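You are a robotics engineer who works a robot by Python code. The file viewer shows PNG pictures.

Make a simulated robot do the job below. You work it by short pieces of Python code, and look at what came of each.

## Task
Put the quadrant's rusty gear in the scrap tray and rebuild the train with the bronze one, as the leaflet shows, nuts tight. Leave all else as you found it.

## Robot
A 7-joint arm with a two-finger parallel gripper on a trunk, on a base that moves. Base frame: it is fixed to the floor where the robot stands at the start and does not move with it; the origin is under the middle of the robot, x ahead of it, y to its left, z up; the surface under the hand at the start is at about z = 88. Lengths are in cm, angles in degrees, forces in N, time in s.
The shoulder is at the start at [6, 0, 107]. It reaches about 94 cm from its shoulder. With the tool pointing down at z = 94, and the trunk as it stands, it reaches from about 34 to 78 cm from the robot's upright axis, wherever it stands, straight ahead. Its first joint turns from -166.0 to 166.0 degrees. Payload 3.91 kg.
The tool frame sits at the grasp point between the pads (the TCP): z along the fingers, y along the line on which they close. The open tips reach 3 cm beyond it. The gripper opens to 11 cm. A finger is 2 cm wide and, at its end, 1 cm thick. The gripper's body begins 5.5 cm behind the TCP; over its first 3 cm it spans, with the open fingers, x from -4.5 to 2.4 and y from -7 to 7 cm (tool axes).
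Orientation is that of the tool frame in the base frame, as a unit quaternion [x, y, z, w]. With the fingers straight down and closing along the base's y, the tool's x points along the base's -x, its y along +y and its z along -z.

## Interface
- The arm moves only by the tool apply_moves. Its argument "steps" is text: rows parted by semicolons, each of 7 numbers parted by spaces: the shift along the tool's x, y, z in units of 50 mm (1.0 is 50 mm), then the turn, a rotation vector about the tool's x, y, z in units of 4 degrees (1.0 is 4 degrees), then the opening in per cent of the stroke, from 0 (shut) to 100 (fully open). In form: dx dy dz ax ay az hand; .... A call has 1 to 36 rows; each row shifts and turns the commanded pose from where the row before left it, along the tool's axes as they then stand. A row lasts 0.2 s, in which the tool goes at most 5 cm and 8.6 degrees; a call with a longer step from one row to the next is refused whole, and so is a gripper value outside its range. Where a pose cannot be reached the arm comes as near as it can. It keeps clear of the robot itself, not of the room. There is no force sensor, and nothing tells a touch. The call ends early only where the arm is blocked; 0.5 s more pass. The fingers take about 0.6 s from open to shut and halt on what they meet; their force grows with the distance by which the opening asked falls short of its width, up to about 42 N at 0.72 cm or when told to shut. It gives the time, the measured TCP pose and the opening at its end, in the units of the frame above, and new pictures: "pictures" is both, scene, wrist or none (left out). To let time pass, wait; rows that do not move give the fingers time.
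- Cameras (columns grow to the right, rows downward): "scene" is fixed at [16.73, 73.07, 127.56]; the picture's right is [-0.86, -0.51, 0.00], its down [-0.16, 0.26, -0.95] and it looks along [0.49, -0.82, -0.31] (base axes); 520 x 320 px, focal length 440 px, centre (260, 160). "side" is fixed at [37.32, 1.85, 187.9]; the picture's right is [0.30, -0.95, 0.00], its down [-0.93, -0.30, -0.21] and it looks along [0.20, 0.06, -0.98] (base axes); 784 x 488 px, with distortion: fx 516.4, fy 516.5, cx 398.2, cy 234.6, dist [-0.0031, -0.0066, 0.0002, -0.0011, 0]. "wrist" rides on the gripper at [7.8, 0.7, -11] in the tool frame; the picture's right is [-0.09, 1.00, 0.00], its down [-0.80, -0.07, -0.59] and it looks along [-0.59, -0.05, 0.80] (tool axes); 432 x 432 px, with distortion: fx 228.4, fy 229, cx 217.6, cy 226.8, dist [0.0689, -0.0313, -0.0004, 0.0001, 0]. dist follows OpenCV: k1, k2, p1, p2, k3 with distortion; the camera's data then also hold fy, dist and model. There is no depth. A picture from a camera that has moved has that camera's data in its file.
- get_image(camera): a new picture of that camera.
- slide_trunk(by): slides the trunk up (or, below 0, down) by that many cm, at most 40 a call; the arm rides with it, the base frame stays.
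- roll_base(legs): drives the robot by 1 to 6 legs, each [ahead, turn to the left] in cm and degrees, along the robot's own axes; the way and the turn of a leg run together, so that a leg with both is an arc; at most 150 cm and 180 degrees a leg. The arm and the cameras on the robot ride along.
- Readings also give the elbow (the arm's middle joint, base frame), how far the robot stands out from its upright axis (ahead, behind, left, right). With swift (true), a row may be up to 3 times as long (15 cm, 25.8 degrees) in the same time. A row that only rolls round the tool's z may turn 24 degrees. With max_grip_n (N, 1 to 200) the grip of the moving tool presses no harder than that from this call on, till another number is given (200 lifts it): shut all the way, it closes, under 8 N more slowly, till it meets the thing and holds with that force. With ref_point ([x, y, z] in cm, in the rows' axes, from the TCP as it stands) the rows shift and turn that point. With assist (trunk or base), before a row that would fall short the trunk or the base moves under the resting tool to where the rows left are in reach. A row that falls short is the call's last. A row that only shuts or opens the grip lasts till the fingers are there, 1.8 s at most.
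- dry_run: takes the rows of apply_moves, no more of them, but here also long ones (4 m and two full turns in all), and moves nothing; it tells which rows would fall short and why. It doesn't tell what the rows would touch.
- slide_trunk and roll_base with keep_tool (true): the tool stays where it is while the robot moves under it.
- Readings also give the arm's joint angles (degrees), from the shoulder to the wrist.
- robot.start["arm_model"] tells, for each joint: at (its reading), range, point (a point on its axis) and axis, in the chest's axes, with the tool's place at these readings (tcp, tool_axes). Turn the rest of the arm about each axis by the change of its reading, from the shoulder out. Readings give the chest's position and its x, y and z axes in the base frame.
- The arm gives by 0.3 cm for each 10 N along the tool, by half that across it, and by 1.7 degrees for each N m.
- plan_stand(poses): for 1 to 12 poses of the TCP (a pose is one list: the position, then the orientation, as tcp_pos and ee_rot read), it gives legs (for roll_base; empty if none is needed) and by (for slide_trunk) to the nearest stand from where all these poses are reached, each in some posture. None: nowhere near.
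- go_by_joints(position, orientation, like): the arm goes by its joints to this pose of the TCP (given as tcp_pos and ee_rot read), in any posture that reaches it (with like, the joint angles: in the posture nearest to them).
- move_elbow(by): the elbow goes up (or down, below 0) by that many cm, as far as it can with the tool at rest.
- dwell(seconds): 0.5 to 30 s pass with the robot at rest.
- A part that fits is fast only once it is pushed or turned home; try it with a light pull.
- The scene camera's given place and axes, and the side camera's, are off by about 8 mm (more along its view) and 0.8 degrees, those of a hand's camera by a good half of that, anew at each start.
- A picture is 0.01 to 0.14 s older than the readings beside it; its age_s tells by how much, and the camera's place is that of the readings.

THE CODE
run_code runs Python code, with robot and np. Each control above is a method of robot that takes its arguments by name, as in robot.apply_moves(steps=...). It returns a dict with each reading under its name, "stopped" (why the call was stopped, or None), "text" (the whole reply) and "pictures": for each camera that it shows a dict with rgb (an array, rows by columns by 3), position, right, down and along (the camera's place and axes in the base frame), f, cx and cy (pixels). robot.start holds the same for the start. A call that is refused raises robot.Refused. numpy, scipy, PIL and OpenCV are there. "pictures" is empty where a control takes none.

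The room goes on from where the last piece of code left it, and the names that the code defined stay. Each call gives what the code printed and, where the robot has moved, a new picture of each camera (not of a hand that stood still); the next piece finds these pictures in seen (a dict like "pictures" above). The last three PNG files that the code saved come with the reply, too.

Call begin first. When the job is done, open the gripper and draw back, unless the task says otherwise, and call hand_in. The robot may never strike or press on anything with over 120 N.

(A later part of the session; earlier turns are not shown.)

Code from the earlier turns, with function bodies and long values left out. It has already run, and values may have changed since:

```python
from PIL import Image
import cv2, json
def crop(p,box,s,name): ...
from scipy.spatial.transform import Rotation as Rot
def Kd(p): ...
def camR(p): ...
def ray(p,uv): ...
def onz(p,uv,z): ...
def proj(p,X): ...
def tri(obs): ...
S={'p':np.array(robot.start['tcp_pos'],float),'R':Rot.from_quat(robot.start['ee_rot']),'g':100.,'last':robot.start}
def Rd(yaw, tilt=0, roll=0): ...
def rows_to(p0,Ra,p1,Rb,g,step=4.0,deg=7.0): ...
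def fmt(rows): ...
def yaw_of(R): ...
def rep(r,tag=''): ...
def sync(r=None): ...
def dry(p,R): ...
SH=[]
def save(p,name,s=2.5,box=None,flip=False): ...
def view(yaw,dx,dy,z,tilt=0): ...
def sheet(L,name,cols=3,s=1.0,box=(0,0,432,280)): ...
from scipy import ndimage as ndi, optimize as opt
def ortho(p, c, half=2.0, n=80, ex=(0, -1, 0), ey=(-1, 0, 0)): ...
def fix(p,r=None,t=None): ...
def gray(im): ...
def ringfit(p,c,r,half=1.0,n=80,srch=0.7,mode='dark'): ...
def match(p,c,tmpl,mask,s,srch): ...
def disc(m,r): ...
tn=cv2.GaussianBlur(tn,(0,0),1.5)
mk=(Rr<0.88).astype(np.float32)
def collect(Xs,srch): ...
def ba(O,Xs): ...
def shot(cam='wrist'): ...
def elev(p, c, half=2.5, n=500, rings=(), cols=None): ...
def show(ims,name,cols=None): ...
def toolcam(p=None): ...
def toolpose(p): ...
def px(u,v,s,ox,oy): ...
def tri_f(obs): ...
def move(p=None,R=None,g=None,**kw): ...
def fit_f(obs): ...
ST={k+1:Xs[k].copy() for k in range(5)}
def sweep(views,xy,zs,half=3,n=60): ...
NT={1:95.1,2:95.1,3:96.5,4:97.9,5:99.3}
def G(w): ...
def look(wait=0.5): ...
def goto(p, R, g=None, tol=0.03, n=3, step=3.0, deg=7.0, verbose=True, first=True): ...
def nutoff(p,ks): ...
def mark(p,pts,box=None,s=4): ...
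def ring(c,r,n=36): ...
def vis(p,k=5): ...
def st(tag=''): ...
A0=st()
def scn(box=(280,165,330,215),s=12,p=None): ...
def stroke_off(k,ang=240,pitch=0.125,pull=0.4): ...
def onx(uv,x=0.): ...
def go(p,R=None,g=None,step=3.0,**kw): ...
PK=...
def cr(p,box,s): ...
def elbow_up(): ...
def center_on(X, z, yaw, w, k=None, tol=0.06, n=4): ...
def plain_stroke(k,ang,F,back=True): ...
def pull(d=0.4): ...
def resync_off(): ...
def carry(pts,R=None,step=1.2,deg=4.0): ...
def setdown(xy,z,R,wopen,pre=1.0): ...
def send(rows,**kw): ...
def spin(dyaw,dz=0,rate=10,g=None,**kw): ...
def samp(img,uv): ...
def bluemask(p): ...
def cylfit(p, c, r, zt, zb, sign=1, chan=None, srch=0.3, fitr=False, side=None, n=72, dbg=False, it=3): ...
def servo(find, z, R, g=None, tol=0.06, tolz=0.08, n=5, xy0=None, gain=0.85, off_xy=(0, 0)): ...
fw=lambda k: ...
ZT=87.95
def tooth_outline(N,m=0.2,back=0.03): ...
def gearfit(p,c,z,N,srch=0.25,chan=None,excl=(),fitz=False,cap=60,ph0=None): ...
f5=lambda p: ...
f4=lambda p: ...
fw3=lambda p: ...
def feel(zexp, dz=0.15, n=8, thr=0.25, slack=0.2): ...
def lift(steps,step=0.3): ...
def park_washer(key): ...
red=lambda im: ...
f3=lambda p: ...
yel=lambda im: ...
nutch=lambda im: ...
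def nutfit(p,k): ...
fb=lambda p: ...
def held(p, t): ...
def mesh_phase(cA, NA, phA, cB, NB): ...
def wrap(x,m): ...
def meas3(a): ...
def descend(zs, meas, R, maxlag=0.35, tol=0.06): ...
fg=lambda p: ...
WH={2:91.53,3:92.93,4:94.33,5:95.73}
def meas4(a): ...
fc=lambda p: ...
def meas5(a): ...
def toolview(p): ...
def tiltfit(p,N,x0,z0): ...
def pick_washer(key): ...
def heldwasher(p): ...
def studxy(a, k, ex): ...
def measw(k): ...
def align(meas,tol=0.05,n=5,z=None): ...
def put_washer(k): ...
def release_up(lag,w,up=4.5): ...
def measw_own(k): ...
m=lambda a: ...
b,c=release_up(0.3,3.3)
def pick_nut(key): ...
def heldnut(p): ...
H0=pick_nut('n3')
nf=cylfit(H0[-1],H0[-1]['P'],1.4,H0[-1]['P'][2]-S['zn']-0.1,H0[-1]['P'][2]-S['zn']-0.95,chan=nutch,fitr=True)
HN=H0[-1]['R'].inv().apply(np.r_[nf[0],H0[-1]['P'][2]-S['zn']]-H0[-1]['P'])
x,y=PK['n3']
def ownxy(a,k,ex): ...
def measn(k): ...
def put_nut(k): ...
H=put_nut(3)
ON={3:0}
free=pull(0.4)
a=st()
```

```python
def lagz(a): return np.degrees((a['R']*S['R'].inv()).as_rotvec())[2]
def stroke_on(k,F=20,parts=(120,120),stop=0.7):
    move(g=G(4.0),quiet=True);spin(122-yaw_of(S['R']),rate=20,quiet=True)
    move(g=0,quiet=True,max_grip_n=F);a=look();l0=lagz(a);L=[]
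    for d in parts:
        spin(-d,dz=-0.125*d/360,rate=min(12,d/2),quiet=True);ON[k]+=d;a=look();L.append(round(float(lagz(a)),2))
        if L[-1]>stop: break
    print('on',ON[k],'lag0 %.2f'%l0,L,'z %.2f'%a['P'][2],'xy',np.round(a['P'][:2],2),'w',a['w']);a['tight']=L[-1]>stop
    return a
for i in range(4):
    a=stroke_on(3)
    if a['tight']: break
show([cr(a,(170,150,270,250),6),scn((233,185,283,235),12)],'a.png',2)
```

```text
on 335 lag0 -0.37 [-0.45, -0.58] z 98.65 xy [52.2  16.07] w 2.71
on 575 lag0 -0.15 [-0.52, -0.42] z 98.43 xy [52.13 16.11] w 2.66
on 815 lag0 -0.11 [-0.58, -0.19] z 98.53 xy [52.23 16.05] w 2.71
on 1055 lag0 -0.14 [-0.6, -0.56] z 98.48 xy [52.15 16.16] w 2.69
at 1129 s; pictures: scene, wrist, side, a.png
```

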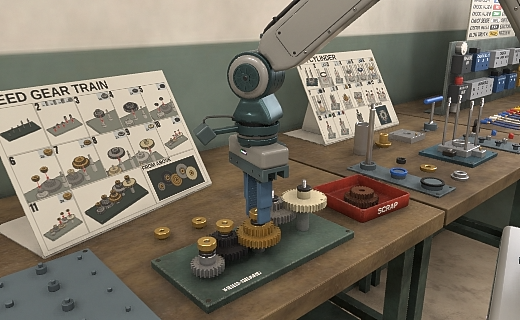

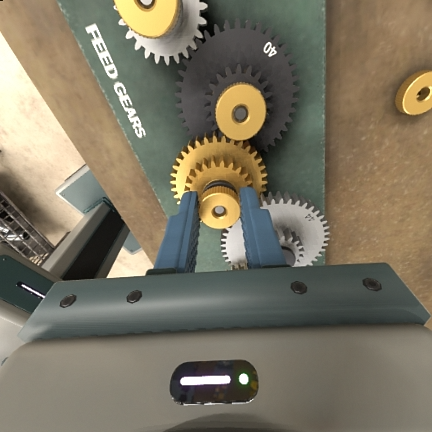

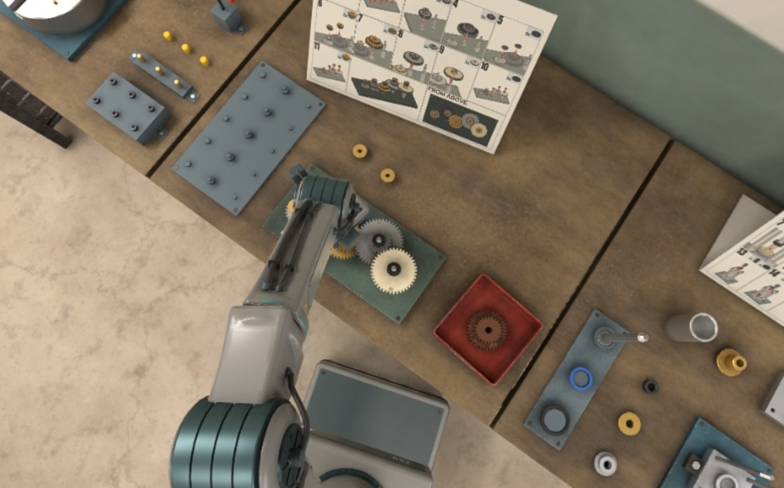

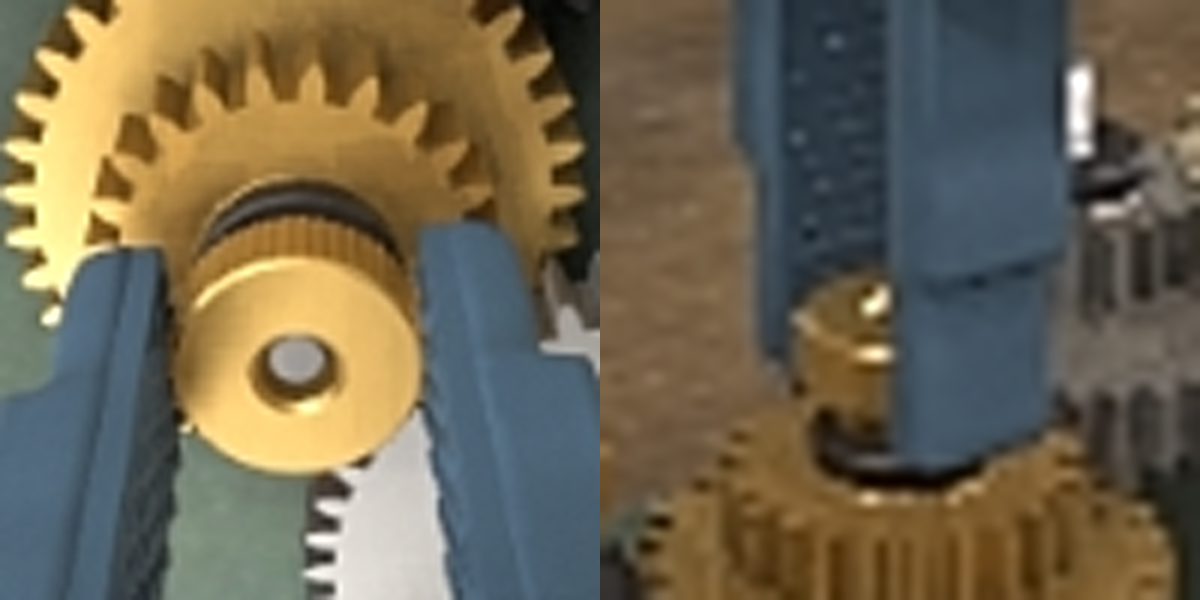

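```python
a=stroke_on(3,25,(60,)*4,stop=0.3)
if not a['tight']: a=stroke_on(3,25,(20,)*12,stop=0.3)
show([cr(a,(170,150,270,250),6),scn((233,185,283,235),12)],'a.png',2)
```

```text
on 1295 lag0 -0.33 [-0.53, -0.43, -0.47, -0.48] z 98.34 xy [52.16 16.09] w 2.67
on 1535 lag0 -0.16 [-0.15, -0.2, -0.24, -0.26, -0.46, -0.21, -0.1, -0.13, -0.16, -0.5, -0.22, -0.17] z 98.32 xy [52.08 16.1 ] w 2.7
at 1162 s; pictures: scene, wrist, side, a.png
```

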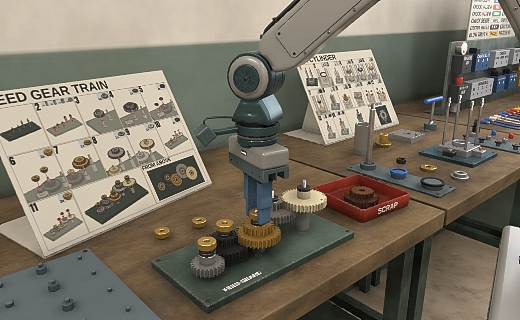

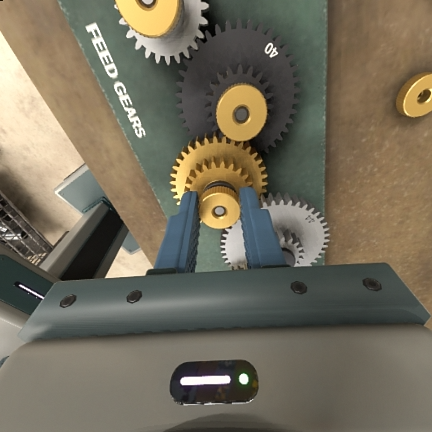

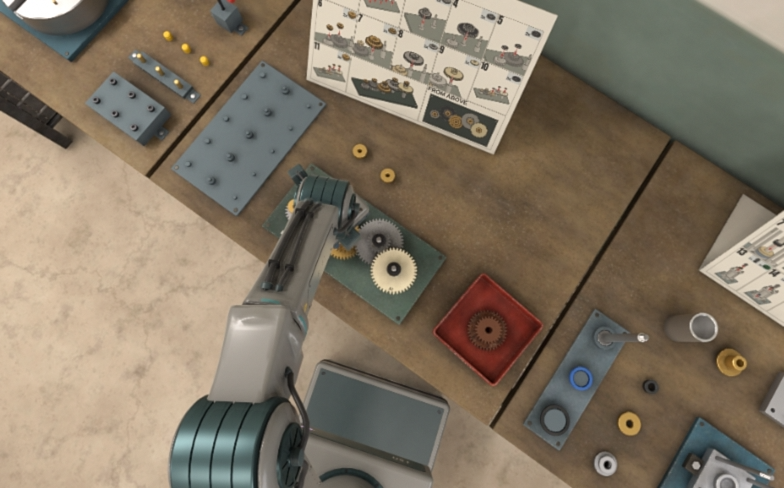

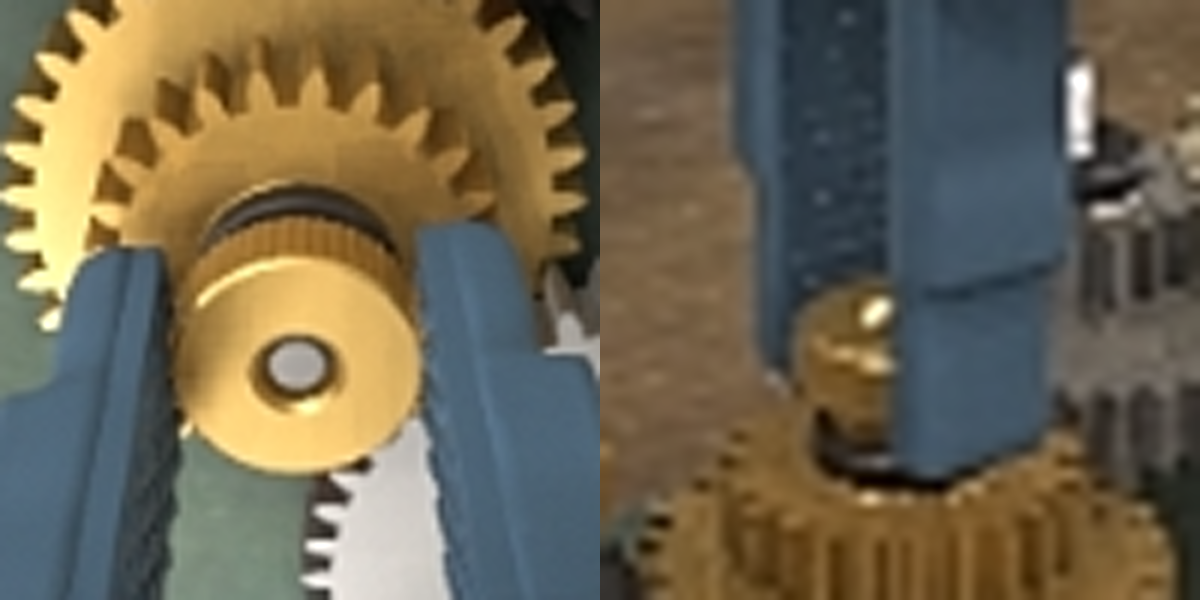

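```python
def knurl(p,zn,n=400,span=55):
    q=toolview(p);th=np.radians(np.linspace(180-span,180+span,n));zs=-(zn+np.linspace(0.25,0.85,24))
    X=np.stack([np.tile(1.4*np.cos(th),len(zs)),np.tile(1.4*np.sin(th),len(zs)),np.repeat(zs,n)],1)
    return samp(gray(p['rgb']),proj(q,X)).reshape(len(zs),n)
def nut_zn(p):
    q=toolview(p);c=cylfit(q,(0,0),1.4,-1.8,-2.65,sign=0,side='far',srch=0.3)[0];return c
WL=[p for p in SH if p['cam']=='wrist'][-18:]
rows=[]
for p in WL:
    K=knurl(p,1.65);k=K.mean(0);k=k-ndi.gaussian_filter1d(k,15);rows.append(np.repeat(np.clip(128+k*8,0,255)[None],24,0))
    F=np.fft.rfft(k*np.hanning(len(k)),4000);f=np.arange(len(F))/4000*(399/110)*360;i=np.argmax(np.abs(F)*(f>25)*(f<90));print(round(yaw_of(p['tR'])),'N %.1f'%f[i],'amp %.0f'%abs(F[i]))
im=np.vstack(rows).astype(np.uint8);Image.fromarray(cv2.resize(im,None,fx=2.5,fy=2,interpolation=cv2.INTER_NEAREST)).save('k.png')
```

```text
122 N 47.0 amp 421
61 N 43.7 amp 185
1 N 44.1 amp 141
-58 N 49.3 amp 281
-118 N 48.3 amp 516
122 N 47.3 amp 424
102 N 46.7 amp 330
82 N 45.7 amp 253
62 N 44.4 amp 133
42 N 44.4 amp 105
22 N 44.4 amp 159
2 N 38.5 amp 134
-18 N 43.1 amp 119
-38 N 42.4 amp 173
-58 N 46.4 amp 267
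-78 N 47.0 amp 396
-98 N 47.7 amp 497
-118 N 48.0 amp 541
at 1162 s; pictures: k.png
```

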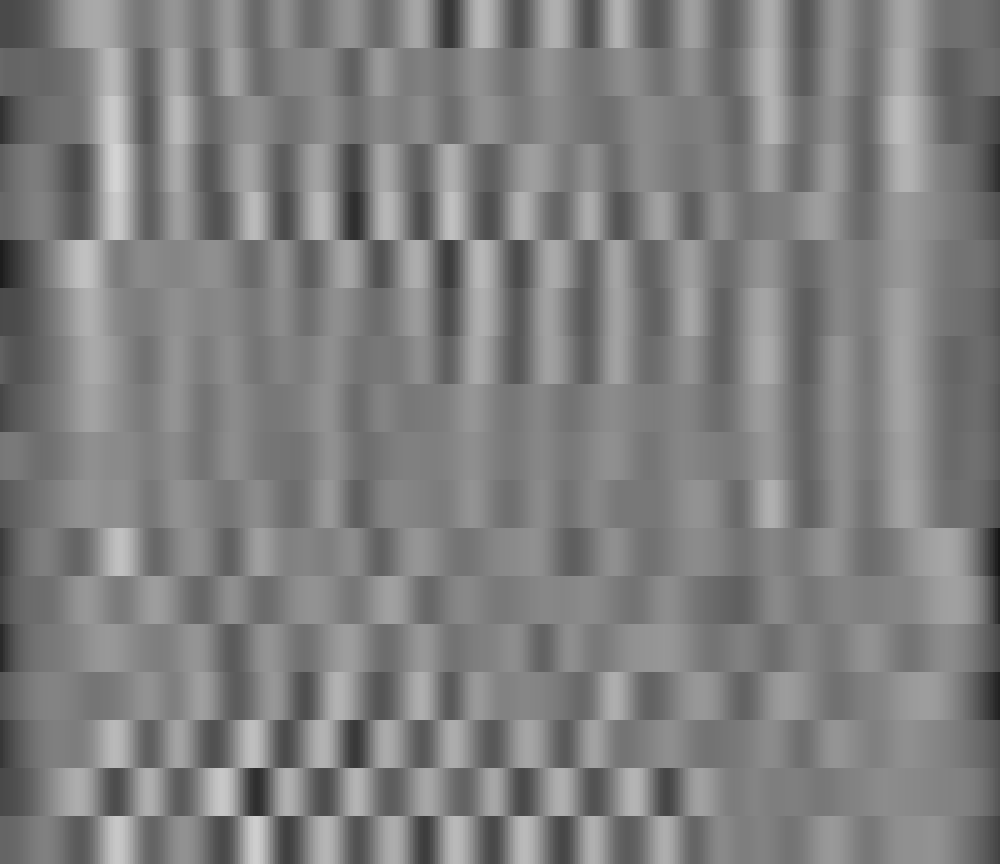

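```python
def kphase(p,zn):
    k=knurl(p,zn,400,55).mean(0);k=k-ndi.gaussian_filter1d(k,15);th=np.linspace(-55,55,400);w=np.exp(-((th+12)/22)**2)
    c=np.sum(k*w*np.exp(-1j*np.radians(th)*48));return -np.degrees(np.angle(c))/48,abs(c)
def nip(k,F=200,n=10,d=3.0,y0=-88):
    move(g=G(4.0),quiet=True);spin(y0-yaw_of(S['R']),rate=15,quiet=True)
    move(g=0,quiet=True,max_grip_n=F);a=look();zn=a['P'][2]-NT[k];ph=kphase(a,zn)[0];tot=0;out=[];y=yaw_of(a['R'])
    for i in range(n):
        r=spin(-d,rate=d,quiet=True);l1=np.degrees((Rot.from_quat(r['ee_rot'])*S['R'].inv()).as_rotvec())[2]
        a=look();p2,amp=kphase(a,zn);dy=y-yaw_of(a['R']);y=yaw_of(a['R'])
        slip=wrap(p2-ph-d/2,7.5)+d/2;ph=p2;tot+=dy-slip;out.append('turn %.1f slip %.1f lag %.2f/%.2f amp %d'%(dy,slip,l1,lagz(a),amp))
    print('\n'.join(out));print('nut advanced %.1f deg'%tot,'w',a['w']);return a
a=nip(3)
```

```text
turn 2.6 slip 1.8 lag 0.51/0.27 amp 411
turn 3.1 slip 1.6 lag 0.51/0.13 amp 424
turn 3.2 slip 0.4 lag 0.19/-0.05 amp 419
turn 2.9 slip 0.5 lag 0.34/0.01 amp 433
turn 2.9 slip 0.4 lag 0.66/0.11 amp 446
turn 3.1 slip 1.1 lag 0.31/0.01 amp 453
turn 3.0 slip 1.9 lag 0.45/0.05 amp 450
turn 3.0 slip 1.9 lag 0.49/0.10 amp 405
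turn 3.2 slip 2.5 lag 0.19/-0.09 amp 444
turn 3.1 slip 2.7 lag 0.26/-0.17 amp 440
nut advanced 15.3 deg w 2.67
at 1174 s; pictures: scene, wrist, side
```

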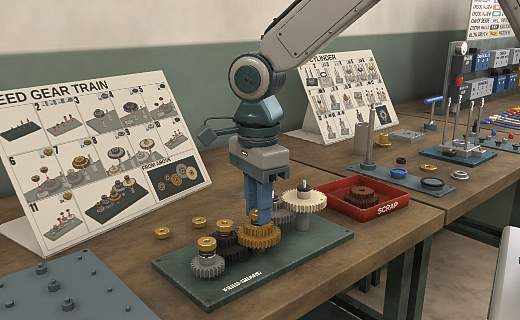

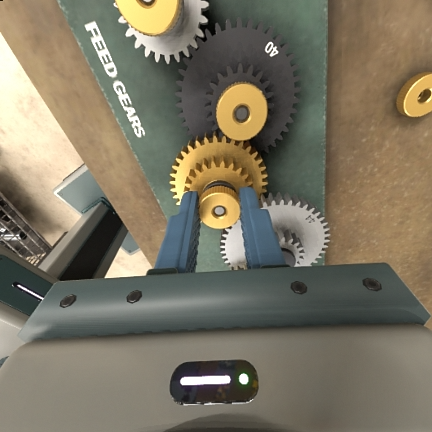

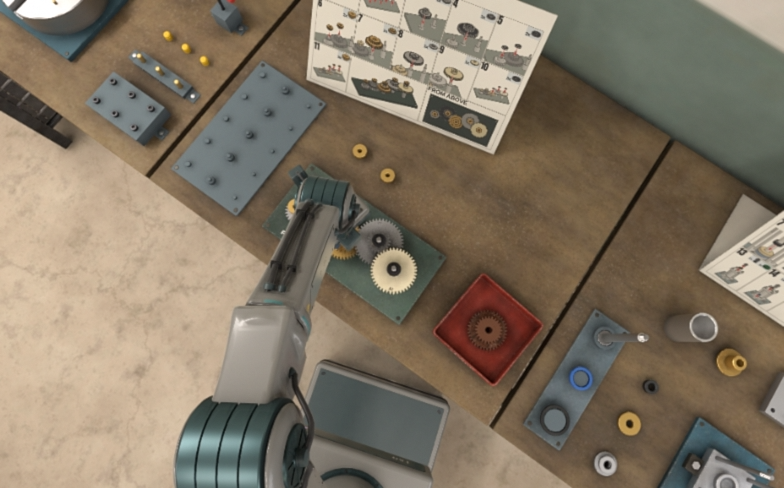

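```python
a=nip(3)
```

```text
turn 3.0 slip 0.2 lag 0.35/-0.07 amp 374
turn 3.0 slip 1.6 lag 0.27/-0.09 amp 460
turn 2.8 slip 0.6 lag 0.51/0.08 amp 473
turn 3.1 slip 0.0 lag 0.43/0.03 amp 408
turn 3.0 slip 0.6 lag 0.66/0.07 amp 486
turn 3.0 slip 1.6 lag 0.56/0.11 amp 434
turn 3.3 slip 1.6 lag 0.19/-0.24 amp 444
turn 2.8 slip 1.9 lag 0.24/-0.03 amp 435
turn 2.9 slip 1.8 lag 0.25/0.11 amp 474
turn 3.2 slip 3.2 lag 0.10/-0.10 amp 517
nut advanced 16.8 deg w 2.69
at 1187 s; pictures: scene, wrist, side
```

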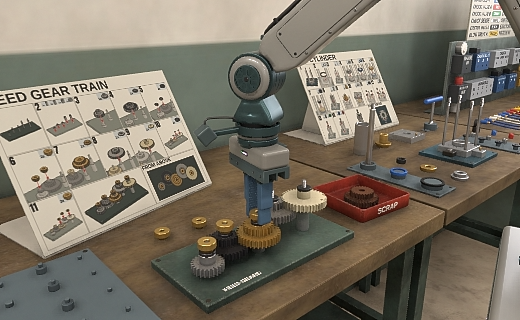

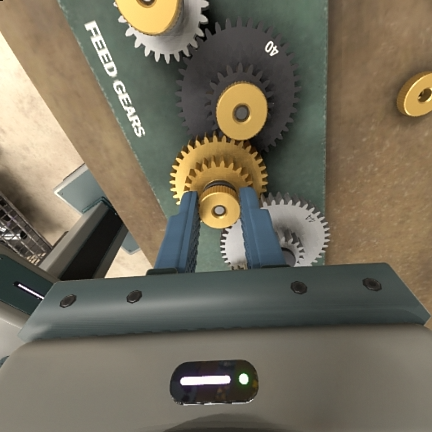

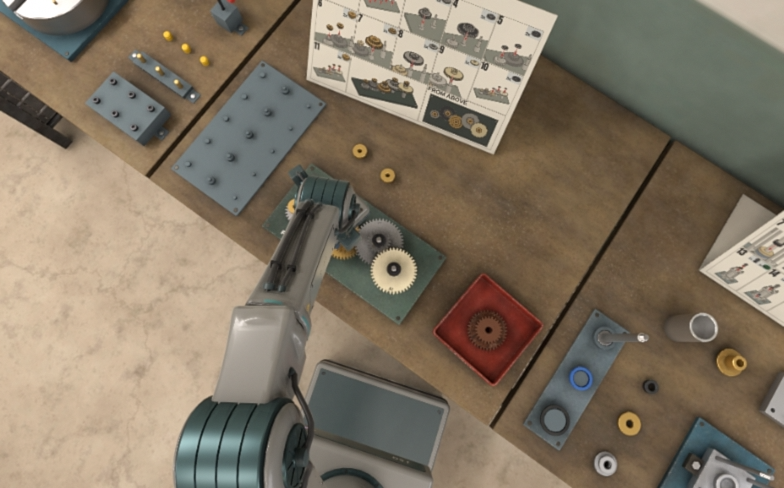

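```python
zn=a['P'][2]-NT[3];R_=[a]
print('start',np.round(kphase(a,zn),2))
for F in(34,28,22,16,11,7,4):
    move(g=0,quiet=True,max_grip_n=F);b=look();R_.append(b);print(F,np.round(kphase(b,zn),2),'lag %.2f'%lagz(b),b['w'])
move(g=G(3.4),quiet=True);b=look();R_.append(b);print('open',np.round(kphase(b,zn),2),'lag %.2f'%lagz(b),b['w'])
WL=[p for p in SH if p['cam']=='wrist'][-30:]
rows=[]
for p in WL:
    k=knurl(p,zn).mean(0);k=k-ndi.gaussian_filter1d(k,15);rows.append(np.repeat(np.clip(128+k*8,0,255)[None],16,0))
im=np.vstack(rows).astype(np.uint8);Image.fromarray(cv2.resize(im,None,fx=2.5,fy=2,interpolation=cv2.INTER_NEAREST)).save('k2.png')
```

```text
start [  0.58 504.8 ]
34 [  0.57 502.43] lag -0.13 2.69
28 [  0.69 482.28] lag -0.19 2.69
22 [  0.76 554.58] lag -0.24 2.69
16 [  0.75 530.79] lag -0.28 2.7
11 [  0.86 503.55] lag -0.33 2.74
7 [  0.79 490.47] lag -0.34 2.75
4 [  0.82 527.67] lag -0.35 2.74
open [  2.13 300.02] lag -0.27 3.37
at 1195 s; pictures: scene, wrist, side, k2.png
```

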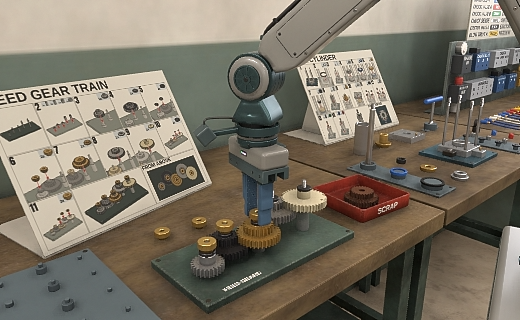

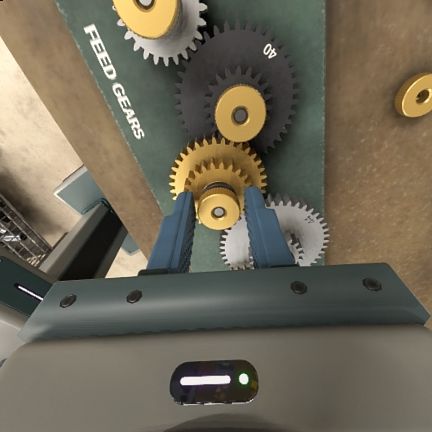

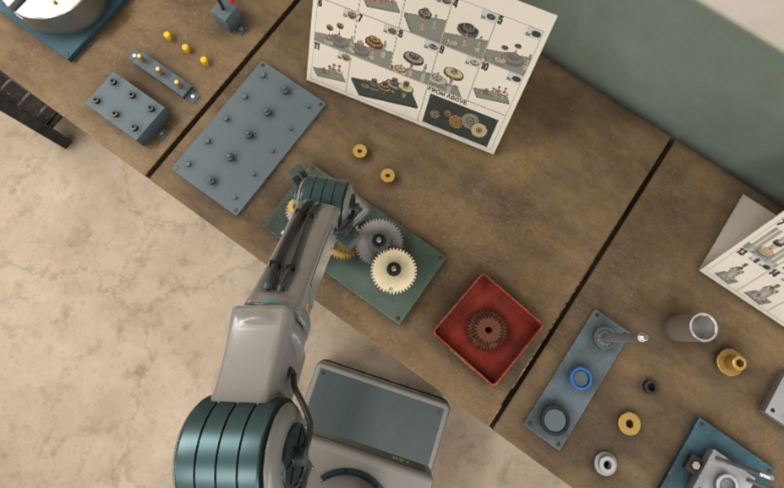

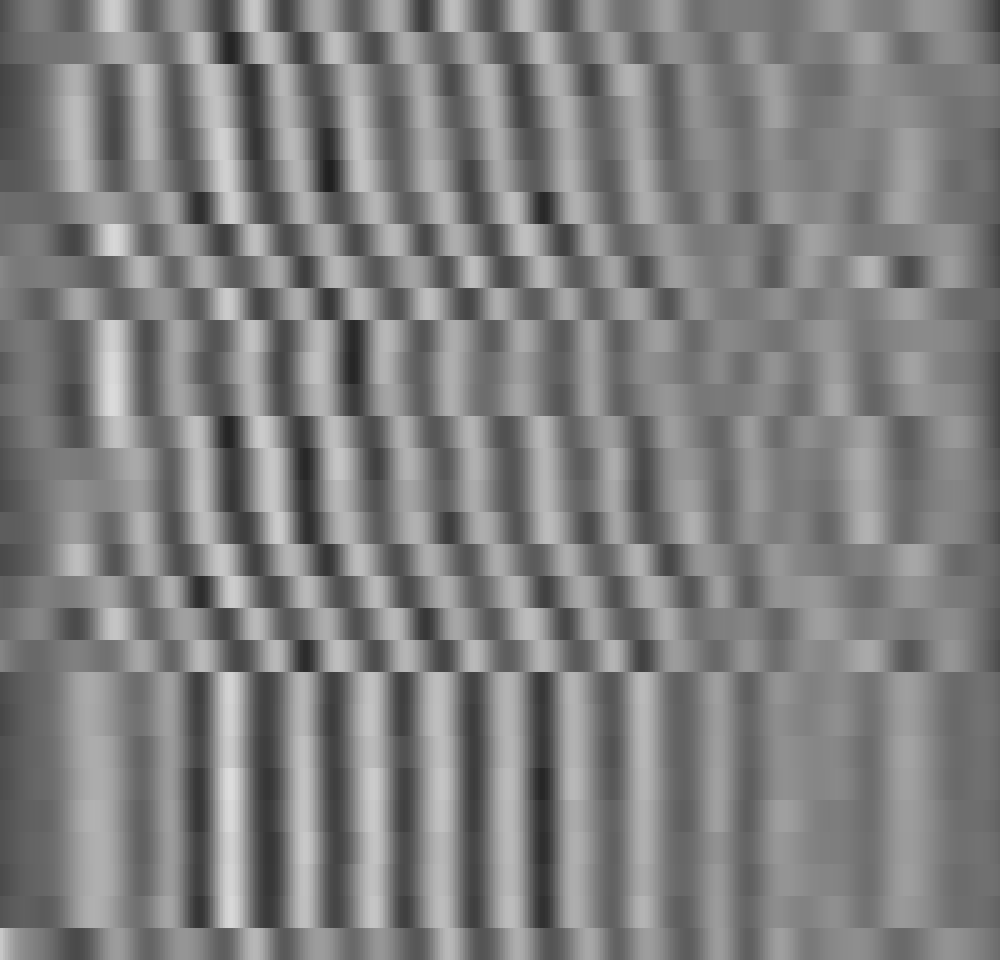

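```python
a=nip(3,n=12,y0=-84)
```

```text
turn 2.8 slip 2.1 lag 0.08/-0.07 amp 456
turn 2.8 slip 2.5 lag 0.33/0.11 amp 397
turn 3.1 slip 2.4 lag 0.41/-0.03 amp 395
turn 3.0 slip 2.0 lag 0.25/-0.06 amp 398
turn 2.8 slip 1.7 lag 0.40/0.12 amp 484
turn 3.1 slip 2.2 lag 0.23/-0.02 amp 428
turn 3.0 slip 1.8 lag 0.37/-0.02 amp 455
turn 3.0 slip 2.3 lag 0.59/0.02 amp 498
turn 3.1 slip 2.4 lag 0.22/-0.09 amp 447
turn 3.0 slip 1.7 lag 0.17/-0.08 amp 528
turn 2.9 slip 2.1 lag 0.34/0.02 amp 463
turn 3.2 slip 2.1 lag 0.26/-0.21 amp 474
nut advanced 10.5 deg w 2.68
at 1210 s; pictures: scene, wrist, side
```

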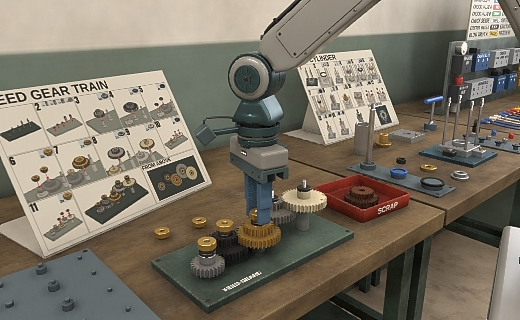

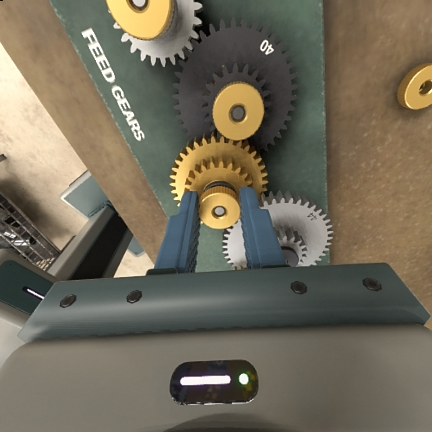

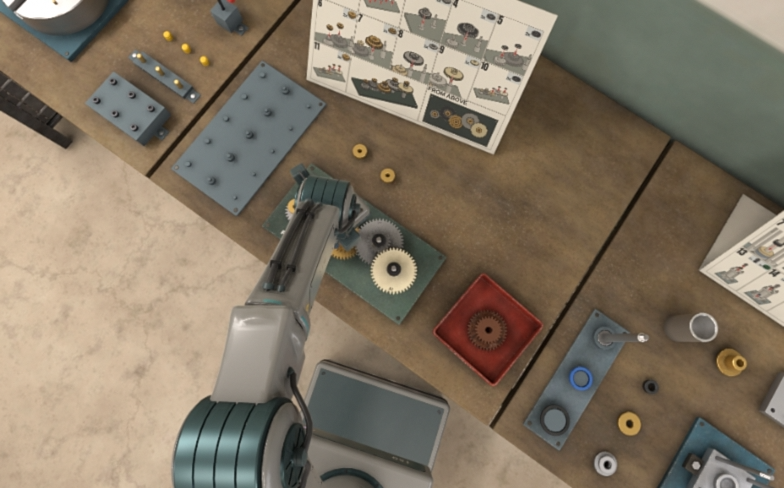

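```python
def kworld(p,k):
    # knurl phase in the world frame, about the nut's own fitted centre
    c=cylfit(p,ST[k],1.4,NT[k]-0.1,NT[k]-0.95,sign=0,side='far',srch=0.25)[0] if k==3 else cylfit(p,ST[k],1.4,NT[k]-0.1,NT[k]-0.95,chan=nutch,srch=0.25)[0]
    Y,q=match(p,ST[k],tn,mk,0.04,0.5);c=Y[:2]
    o=np.array(p['position']);t0=np.degrees(np.arctan2(o[1]-c[1],o[0]-c[0]));th=t0+np.linspace(-50,50,400);zs=NT[k]-np.linspace(0.25,0.85,24)
    X=np.stack([np.tile(c[0]+1.4*np.cos(np.radians(th)),24),np.tile(c[1]+1.4*np.sin(np.radians(th)),24),np.repeat(zs,400)],1)
    kk=samp(gray(p['rgb']),proj(p,X)).reshape(24,400).mean(0);kk=kk-ndi.gaussian_filter1d(kk,15);w=np.exp(-((th-t0+12)/22)**2)
    z=np.sum(kk*w*np.exp(-1j*np.radians(th)*48));return -np.degrees(np.angle(z))/48,abs(z)
WL=[fix(p) for p in SH if p['cam']=='wrist'][-13:]
print('gripped',[round(float(kworld(p,3)[0]),1) for p in WL])
move(g=G(3.6),quiet=True);out=[]
for i in range(12):
    b=look();out.append(round(float(kworld(b,3)[0]),1));spin(3,rate=3,quiet=True)
print('open',out)
```

```text
gripped [0.3, -0.2, -0.8, -1.7, -2.7, 3.7, 2.8, 1.6, 1.1, 0.4, -0.5, -1.3, -2.6]
open [-2.8, -2.4, -2.3, -2.6, -2.9, -3.0, -3.2, -3.1, -3.3, -3.4, -3.3, -3.0]
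at 1223 s; pictures: scene, wrist, side
```

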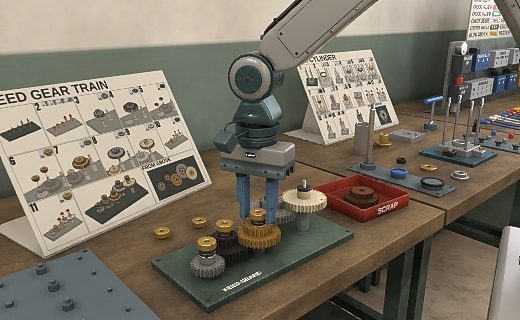

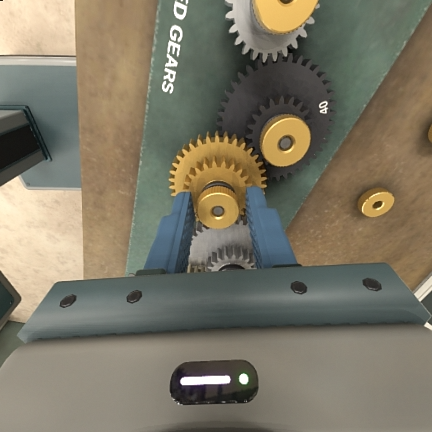

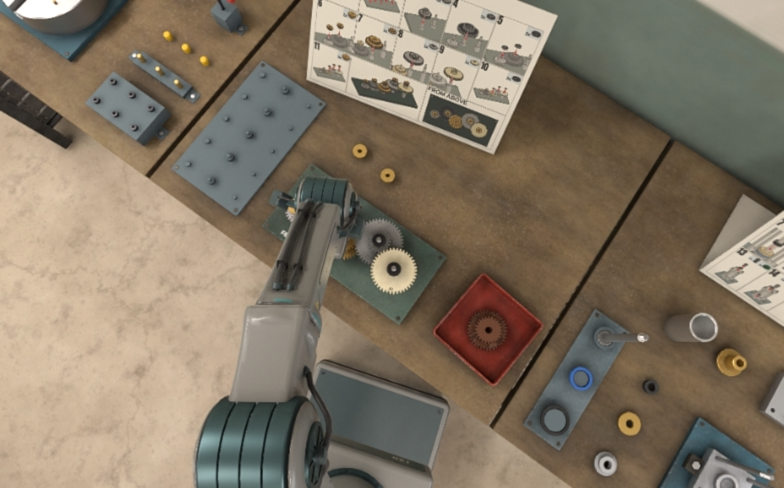

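```python
i0=A0['i']
for p in SH[i0-2:i0+11]:
    if p['cam']!='wrist': continue
    q=fix(p);q['P'],q['R']=toolpose(q)
    print(round(yaw_of(q['R']),1),p['w'],np.round(kworld(q,5),1),np.round(kphase(q,1.85),1))
```

```text
-100.1 2.7 [ -1.7 401.8] [ -3.6 393.1]
-100.1 2.7 [ -1.8 360.4] [ -3.6 355.1]
-99.3 2.7 [ -0.9 338.2] [ -3.6 336.1]
-98.2 2.7 [1.000e-01 4.128e+02] [ -3.7 406.8]
-97.3 2.7 [  1.  410.6] [ -3.7 393.1]
-96.0 2.7 [  2.3 350.4] [ -3.7 350.4]
-94.1 2.7 [ -3.3 361.2] [ -3.6 350.2]
-90.3 2.7 [  0.8 312.1] [ -3.6 325. ]
-80.1 2.7 [  3.4 259.1] [ -3.4 283.1]
-60.0 2.7 [  2.1 160.7] [ -3.  186.1]
0.2 2.7 [ 2.6 96.9] [-3.1 96.3]
at 1223 s; pictures: none, as the robot has not moved
```

```python
def nip2(k,n=8,d=5.0,y0=-80,F=200):
    move(g=G(3.8),quiet=True)
    if abs(y0-yaw_of(S['R']))>0.5: spin(y0-yaw_of(S['R']),rate=15,quiet=True)
    move(g=0,quiet=True,max_grip_n=F);a=look();ph=kworld(a,k)[0];adv=[];L=[]
    for i in range(n):
        r=spin(-d,rate=d,quiet=True);L.append(round(float(np.degrees((Rot.from_quat(r['ee_rot'])*S['R'].inv()).as_rotvec())[2]),1))
        a=look();p2=kworld(a,k)[0];adv.append(round(float(wrap(ph-p2-d/2,7.5)+d/2),1));ph=p2
    print('advance',adv,'sum %.1f'%sum(adv),'lag',L,'w',a['w'],'z %.2f'%a['P'][2]);a['adv']=sum(adv);return a
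for i in range(3): a=nip2(3)
```

```text
advance [0.5, 0.6, 0.8, 0.5, 0.8, 1.0, 0.7, 1.0] sum 5.9 lag [0.0, 0.2, -0.1, 0.2, -0.0, 0.2, 0.5, 0.4] w 2.7 z 98.29
advance [0.5, 0.6, 0.6, 0.8, 0.6, 0.2, 0.9, 1.0] sum 5.2 lag [0.4, 0.3, 0.1, 0.2, 0.5, 0.4, 0.1, 0.4] w 2.68 z 98.26
advance [0.3, 1.1, 0.5, 0.7, 0.2, 0.3, 0.5, 0.6] sum 4.2 lag [0.4, 0.3, 0.2, -0.1, 0.2, 0.4, 0.1, 0.4] w 2.66 z 98.16
at 1256 s; pictures: scene, wrist, side
```

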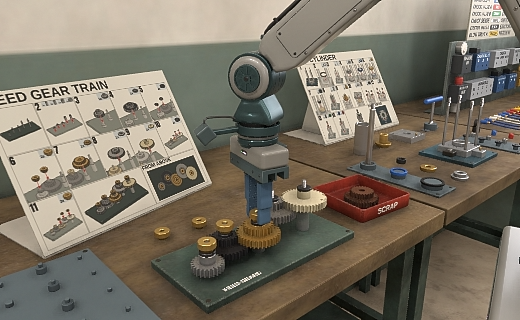

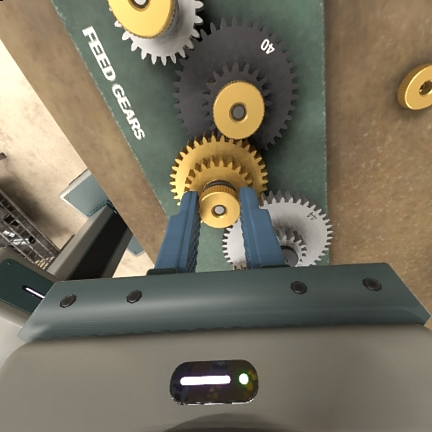

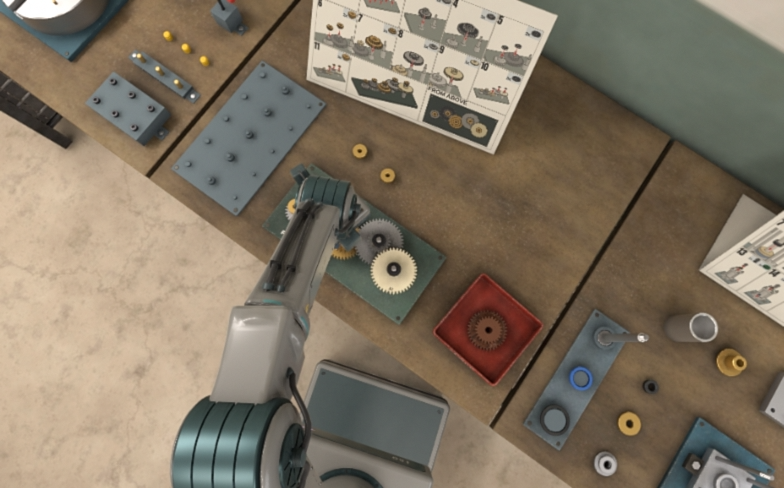

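```python
move(g=G(4.0),quiet=True);move(S['p']+[0,0,6],quiet=True,step=1.5);resync_off()
go([60,14,104],Rd(-50));go([*PK['n4'],102],Rd(-18));elbow_up()
def fetch_nut(k,via):
    global HN
    key='n%d'%k;H0=pick_nut(key);h=H0[-1];print('zn',S['zn'])
    nf=cylfit(h,h['P'],1.4,h['P'][2]-S['zn']-0.1,h['P'][2]-S['zn']-0.95,chan=nutch,fitr=True)
    HN=h['R'].inv().apply(np.r_[nf[0],h['P'][2]-S['zn']]-h['P']);print(HN,nf[1])
    x,y=PK[key];zc=max(102.5,ST[k][2]+5.0)
    carry([[x,y,97],[*via,zc]],step=1.5);carry([[*ST[k][:2],zc]],step=1.5)
    a=goto([ST[k][0],ST[k][1],ST[k][2]+4.4],Rd(-18),tol=0.12,n=1,step=0.8)
    A=gray(h['rgb'][196:226,204:236]);B=gray(a['rgb'][192:230,200:240]);r=cv2.matchTemplate(B,A,cv2.TM_CCOEFF_NORMED);j,i=np.unravel_index(r.argmax(),r.shape);print('shift in grip',i-4,j-4,r.max())
    return h,a,(abs(i-4)<1 and abs(j-4)<1)
h,a,same=fetch_nut(4,(62,10.5))
H=put_nut(4) if same else []
show([cr(x,(180,160,260,240),5) for x in [h,a]+H[-3:]]+[scn((247,165,297,215),8)],'a.png',3)
```

```text
e [-0.37 -0.1   0.04] er [-0.53  0.42  0.61]
  e [-0.08 -0.09  0.05] er [ 0.39  0.08 -0.18]
  e [ 0.03  0.12 -0.02] er [-0.38  0.32  0.33]
  e [ 0.07 -0.02 -0.02] er [0.37 0.1  0.31]
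  e [-0.08 -0.01  0.05] er [-0.09 -0.2  -0.15]
  e [-0.08 -0.01  0.05] er [-0.08 -0.2  -0.15]
[-0.48542834 -0.11024393 -0.07084938]
grip P [67.71 12.36 91.25] P-cmd [ 0.12 -0.05  0.12] rerr [ 0.19 -0.4  -0.49] yaw -17.8 w 2.72 j7 28.1
0.7 P [67.71 12.58 91.99] P-cmd [0.11 0.17 0.16] rerr [ 0.2  -0.41 -0.43] yaw -17.8 w 2.72 j7 28.1
2.0 P [67.74 12.45 94.05] P-cmd [0.14 0.04 0.22] rerr [ 0.25 -0.43 -0.41] yaw -17.8 w 2.72 j7 28.1
zn 1.675277748429366
[ 0.01116148 -0.03205663  1.67517311] 1.3859170369627907
at [ 53.32   9.28 101.97] e [-0.    0.04  0.04] er [-0.14 -0.04  0.37] off [ 0.04 -0.08 -0.08] it 1 w 2.72 j7 28.3
shift in grip 0 0 0.98596567
err [0.03 0.1 ] z 101.97 w 2.72
err [0.   0.06] z 101.32 w 2.72
err [-0.    0.06] z 101.32 w 2.72
err [ 0.01 -0.03] z 101.23 w 2.72
err [ 0.05 -0.07] z 100.70 w 2.72
   z 100.68 lag 0.02 w 2.72
err [ 0.06 -0.04] z 100.40 w 2.72
   z 100.33 lag 0.07 w 2.72
  feel [100.4, 100.15, 100.14, 100.14, 100.15] lag 0.30
at 1293 s; pictures: scene, wrist, side, a.png
```

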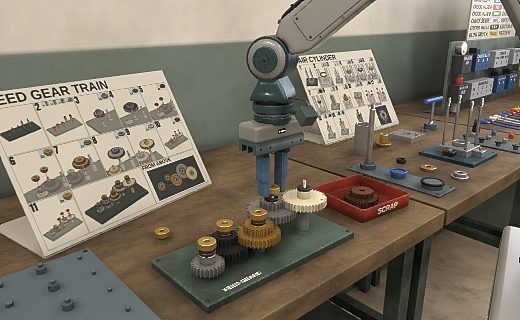

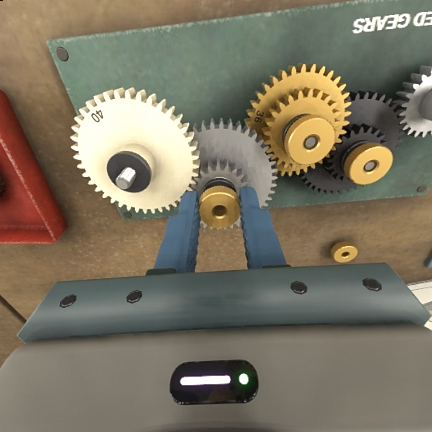

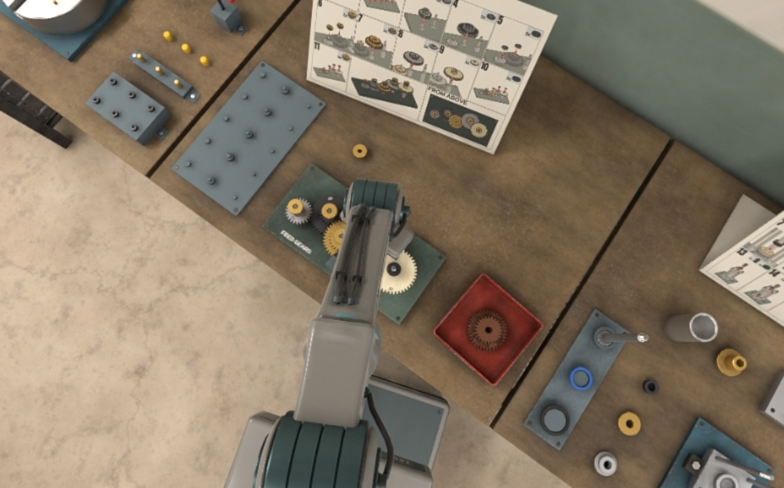

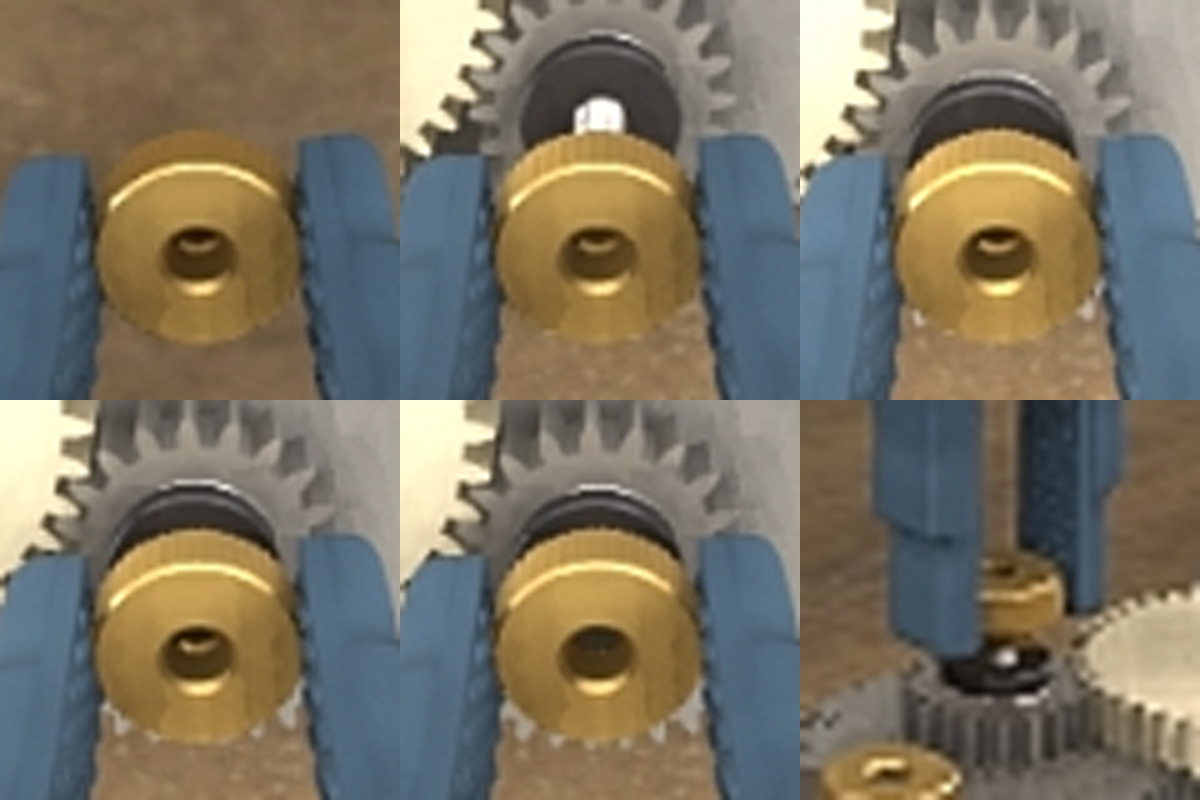

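```python
def run_down(k):
    ON[k]=0;spin(-95,rate=8,quiet=True);ON[k]+=95;a=st('turned')
    move(S['p']+[0,0,0.25],quiet=True);free=pull(0.4);print('free',free);assert not free
    for i in range(5): a=stroke_on(k,25,(120,120),stop=0.6)
    a=stroke_on(k,200,(60,),stop=0.6)
    return a
a=run_down(4)
move(g=G(4.0),quiet=True)
for i in range(3): a=nip2(4)
show([cr(a,(170,150,270,250),6),scn((247,165,297,215),12)],'a.png',2)
```

```text
turned P [ 53.31   9.4  100.09] P-cmd [-0.04  0.09  0.33] rerr [ 0.34 -0.62 -0.28] yaw -113.0 w 2.72 j7 113.6
  pull: z 100.10 -> 100.06
free False
on 335 lag0 -0.33 [-0.58, -0.39] z 99.98 xy [53.41  9.3 ] w 2.7
on 575 lag0 -0.49 [-0.72, -0.55] z 99.88 xy [53.32  9.25] w 2.67
on 815 lag0 -0.35 [-0.38, -0.72] z 99.93 xy [53.35  9.32] w 2.68
on 1055 lag0 -0.22 [-0.45, -0.63] z 99.75 xy [53.38  9.38] w 2.72
on 1295 lag0 -0.25 [-0.73, -0.25] z 99.69 xy [53.5   9.22] w 2.68
on 1355 lag0 -0.32 [-0.13] z 99.69 xy [53.38  9.45] w 2.66
advance [5.2, 5.1, 4.7, 5.7, 4.8, 4.3, 5.0, 4.7] sum 39.5 lag [-0.1, -0.5, 0.1, -0.4, -0.5, -0.0, -0.2, -0.2] w 2.66 z 99.63
advance [5.1, 5.0, 5.2, 5.2, 4.7, 5.0, 4.3, 5.2] sum 39.7 lag [-0.5, -0.1, -0.4, -0.3, -0.1, -0.2, 0.1, -0.2] w 2.67 z 99.66
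advance [4.7, 4.9, 5.1, 5.2, 5.0, 4.7, 4.8, 4.7] sum 39.1 lag [-0.2, 0.3, -0.1, 0.0, -0.1, -0.0, 0.1, 0.2] w 2.65 z 99.76
at 1393 s; pictures: scene, wrist, side, a.png
```

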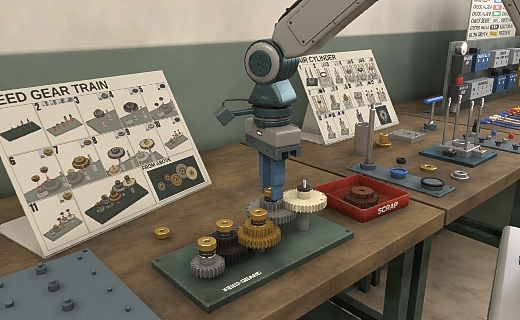

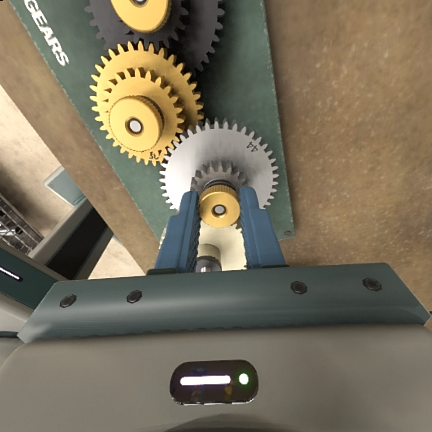

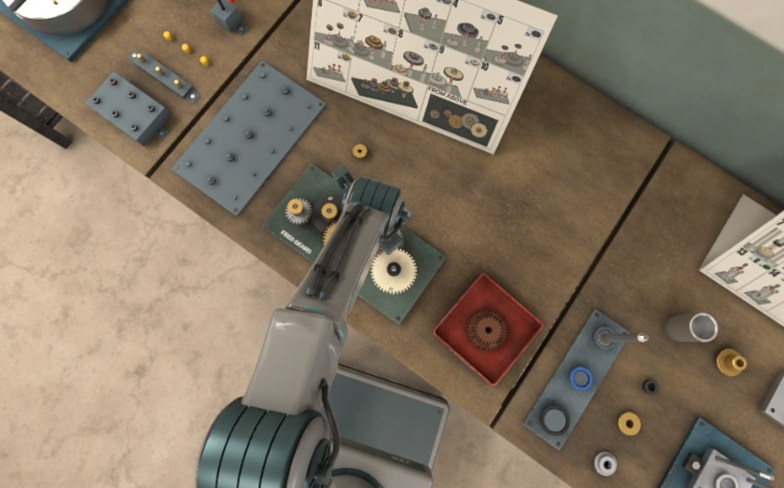

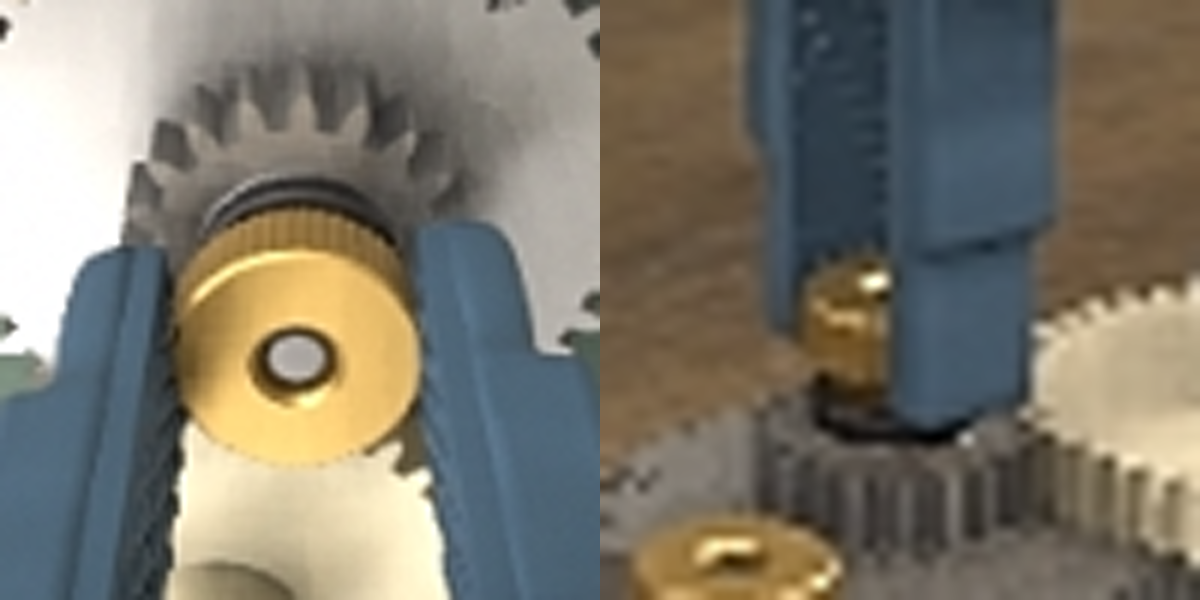

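```python
for i in range(7):
    a=nip2(4)
    if a['adv']<6: break
```

```text
advance [4.0, 4.0, 3.6, 4.0, 3.4, 3.3, 0.3, 0.7] sum 23.3 lag [0.4, 0.3, 0.2, 0.5, 0.5, 0.0, -0.0, 0.2] w 2.69 z 99.64
advance [1.1, 0.3, 0.9, 1.4, 1.6, 0.9, 0.7, 0.8] sum 7.7 lag [0.3, 0.0, 0.2, 0.3, 0.1, 0.3, 0.5, 0.3] w 2.68 z 99.62
advance [0.2, 0.6, 1.1, 0.5, 1.0, 0.8, 0.6, 0.7] sum 5.5 lag [-0.1, 0.0, 0.2, 0.0, 0.3, 0.5, -0.1, 0.1] w 2.68 z 99.66
at 1426 s; pictures: scene, wrist, side
```

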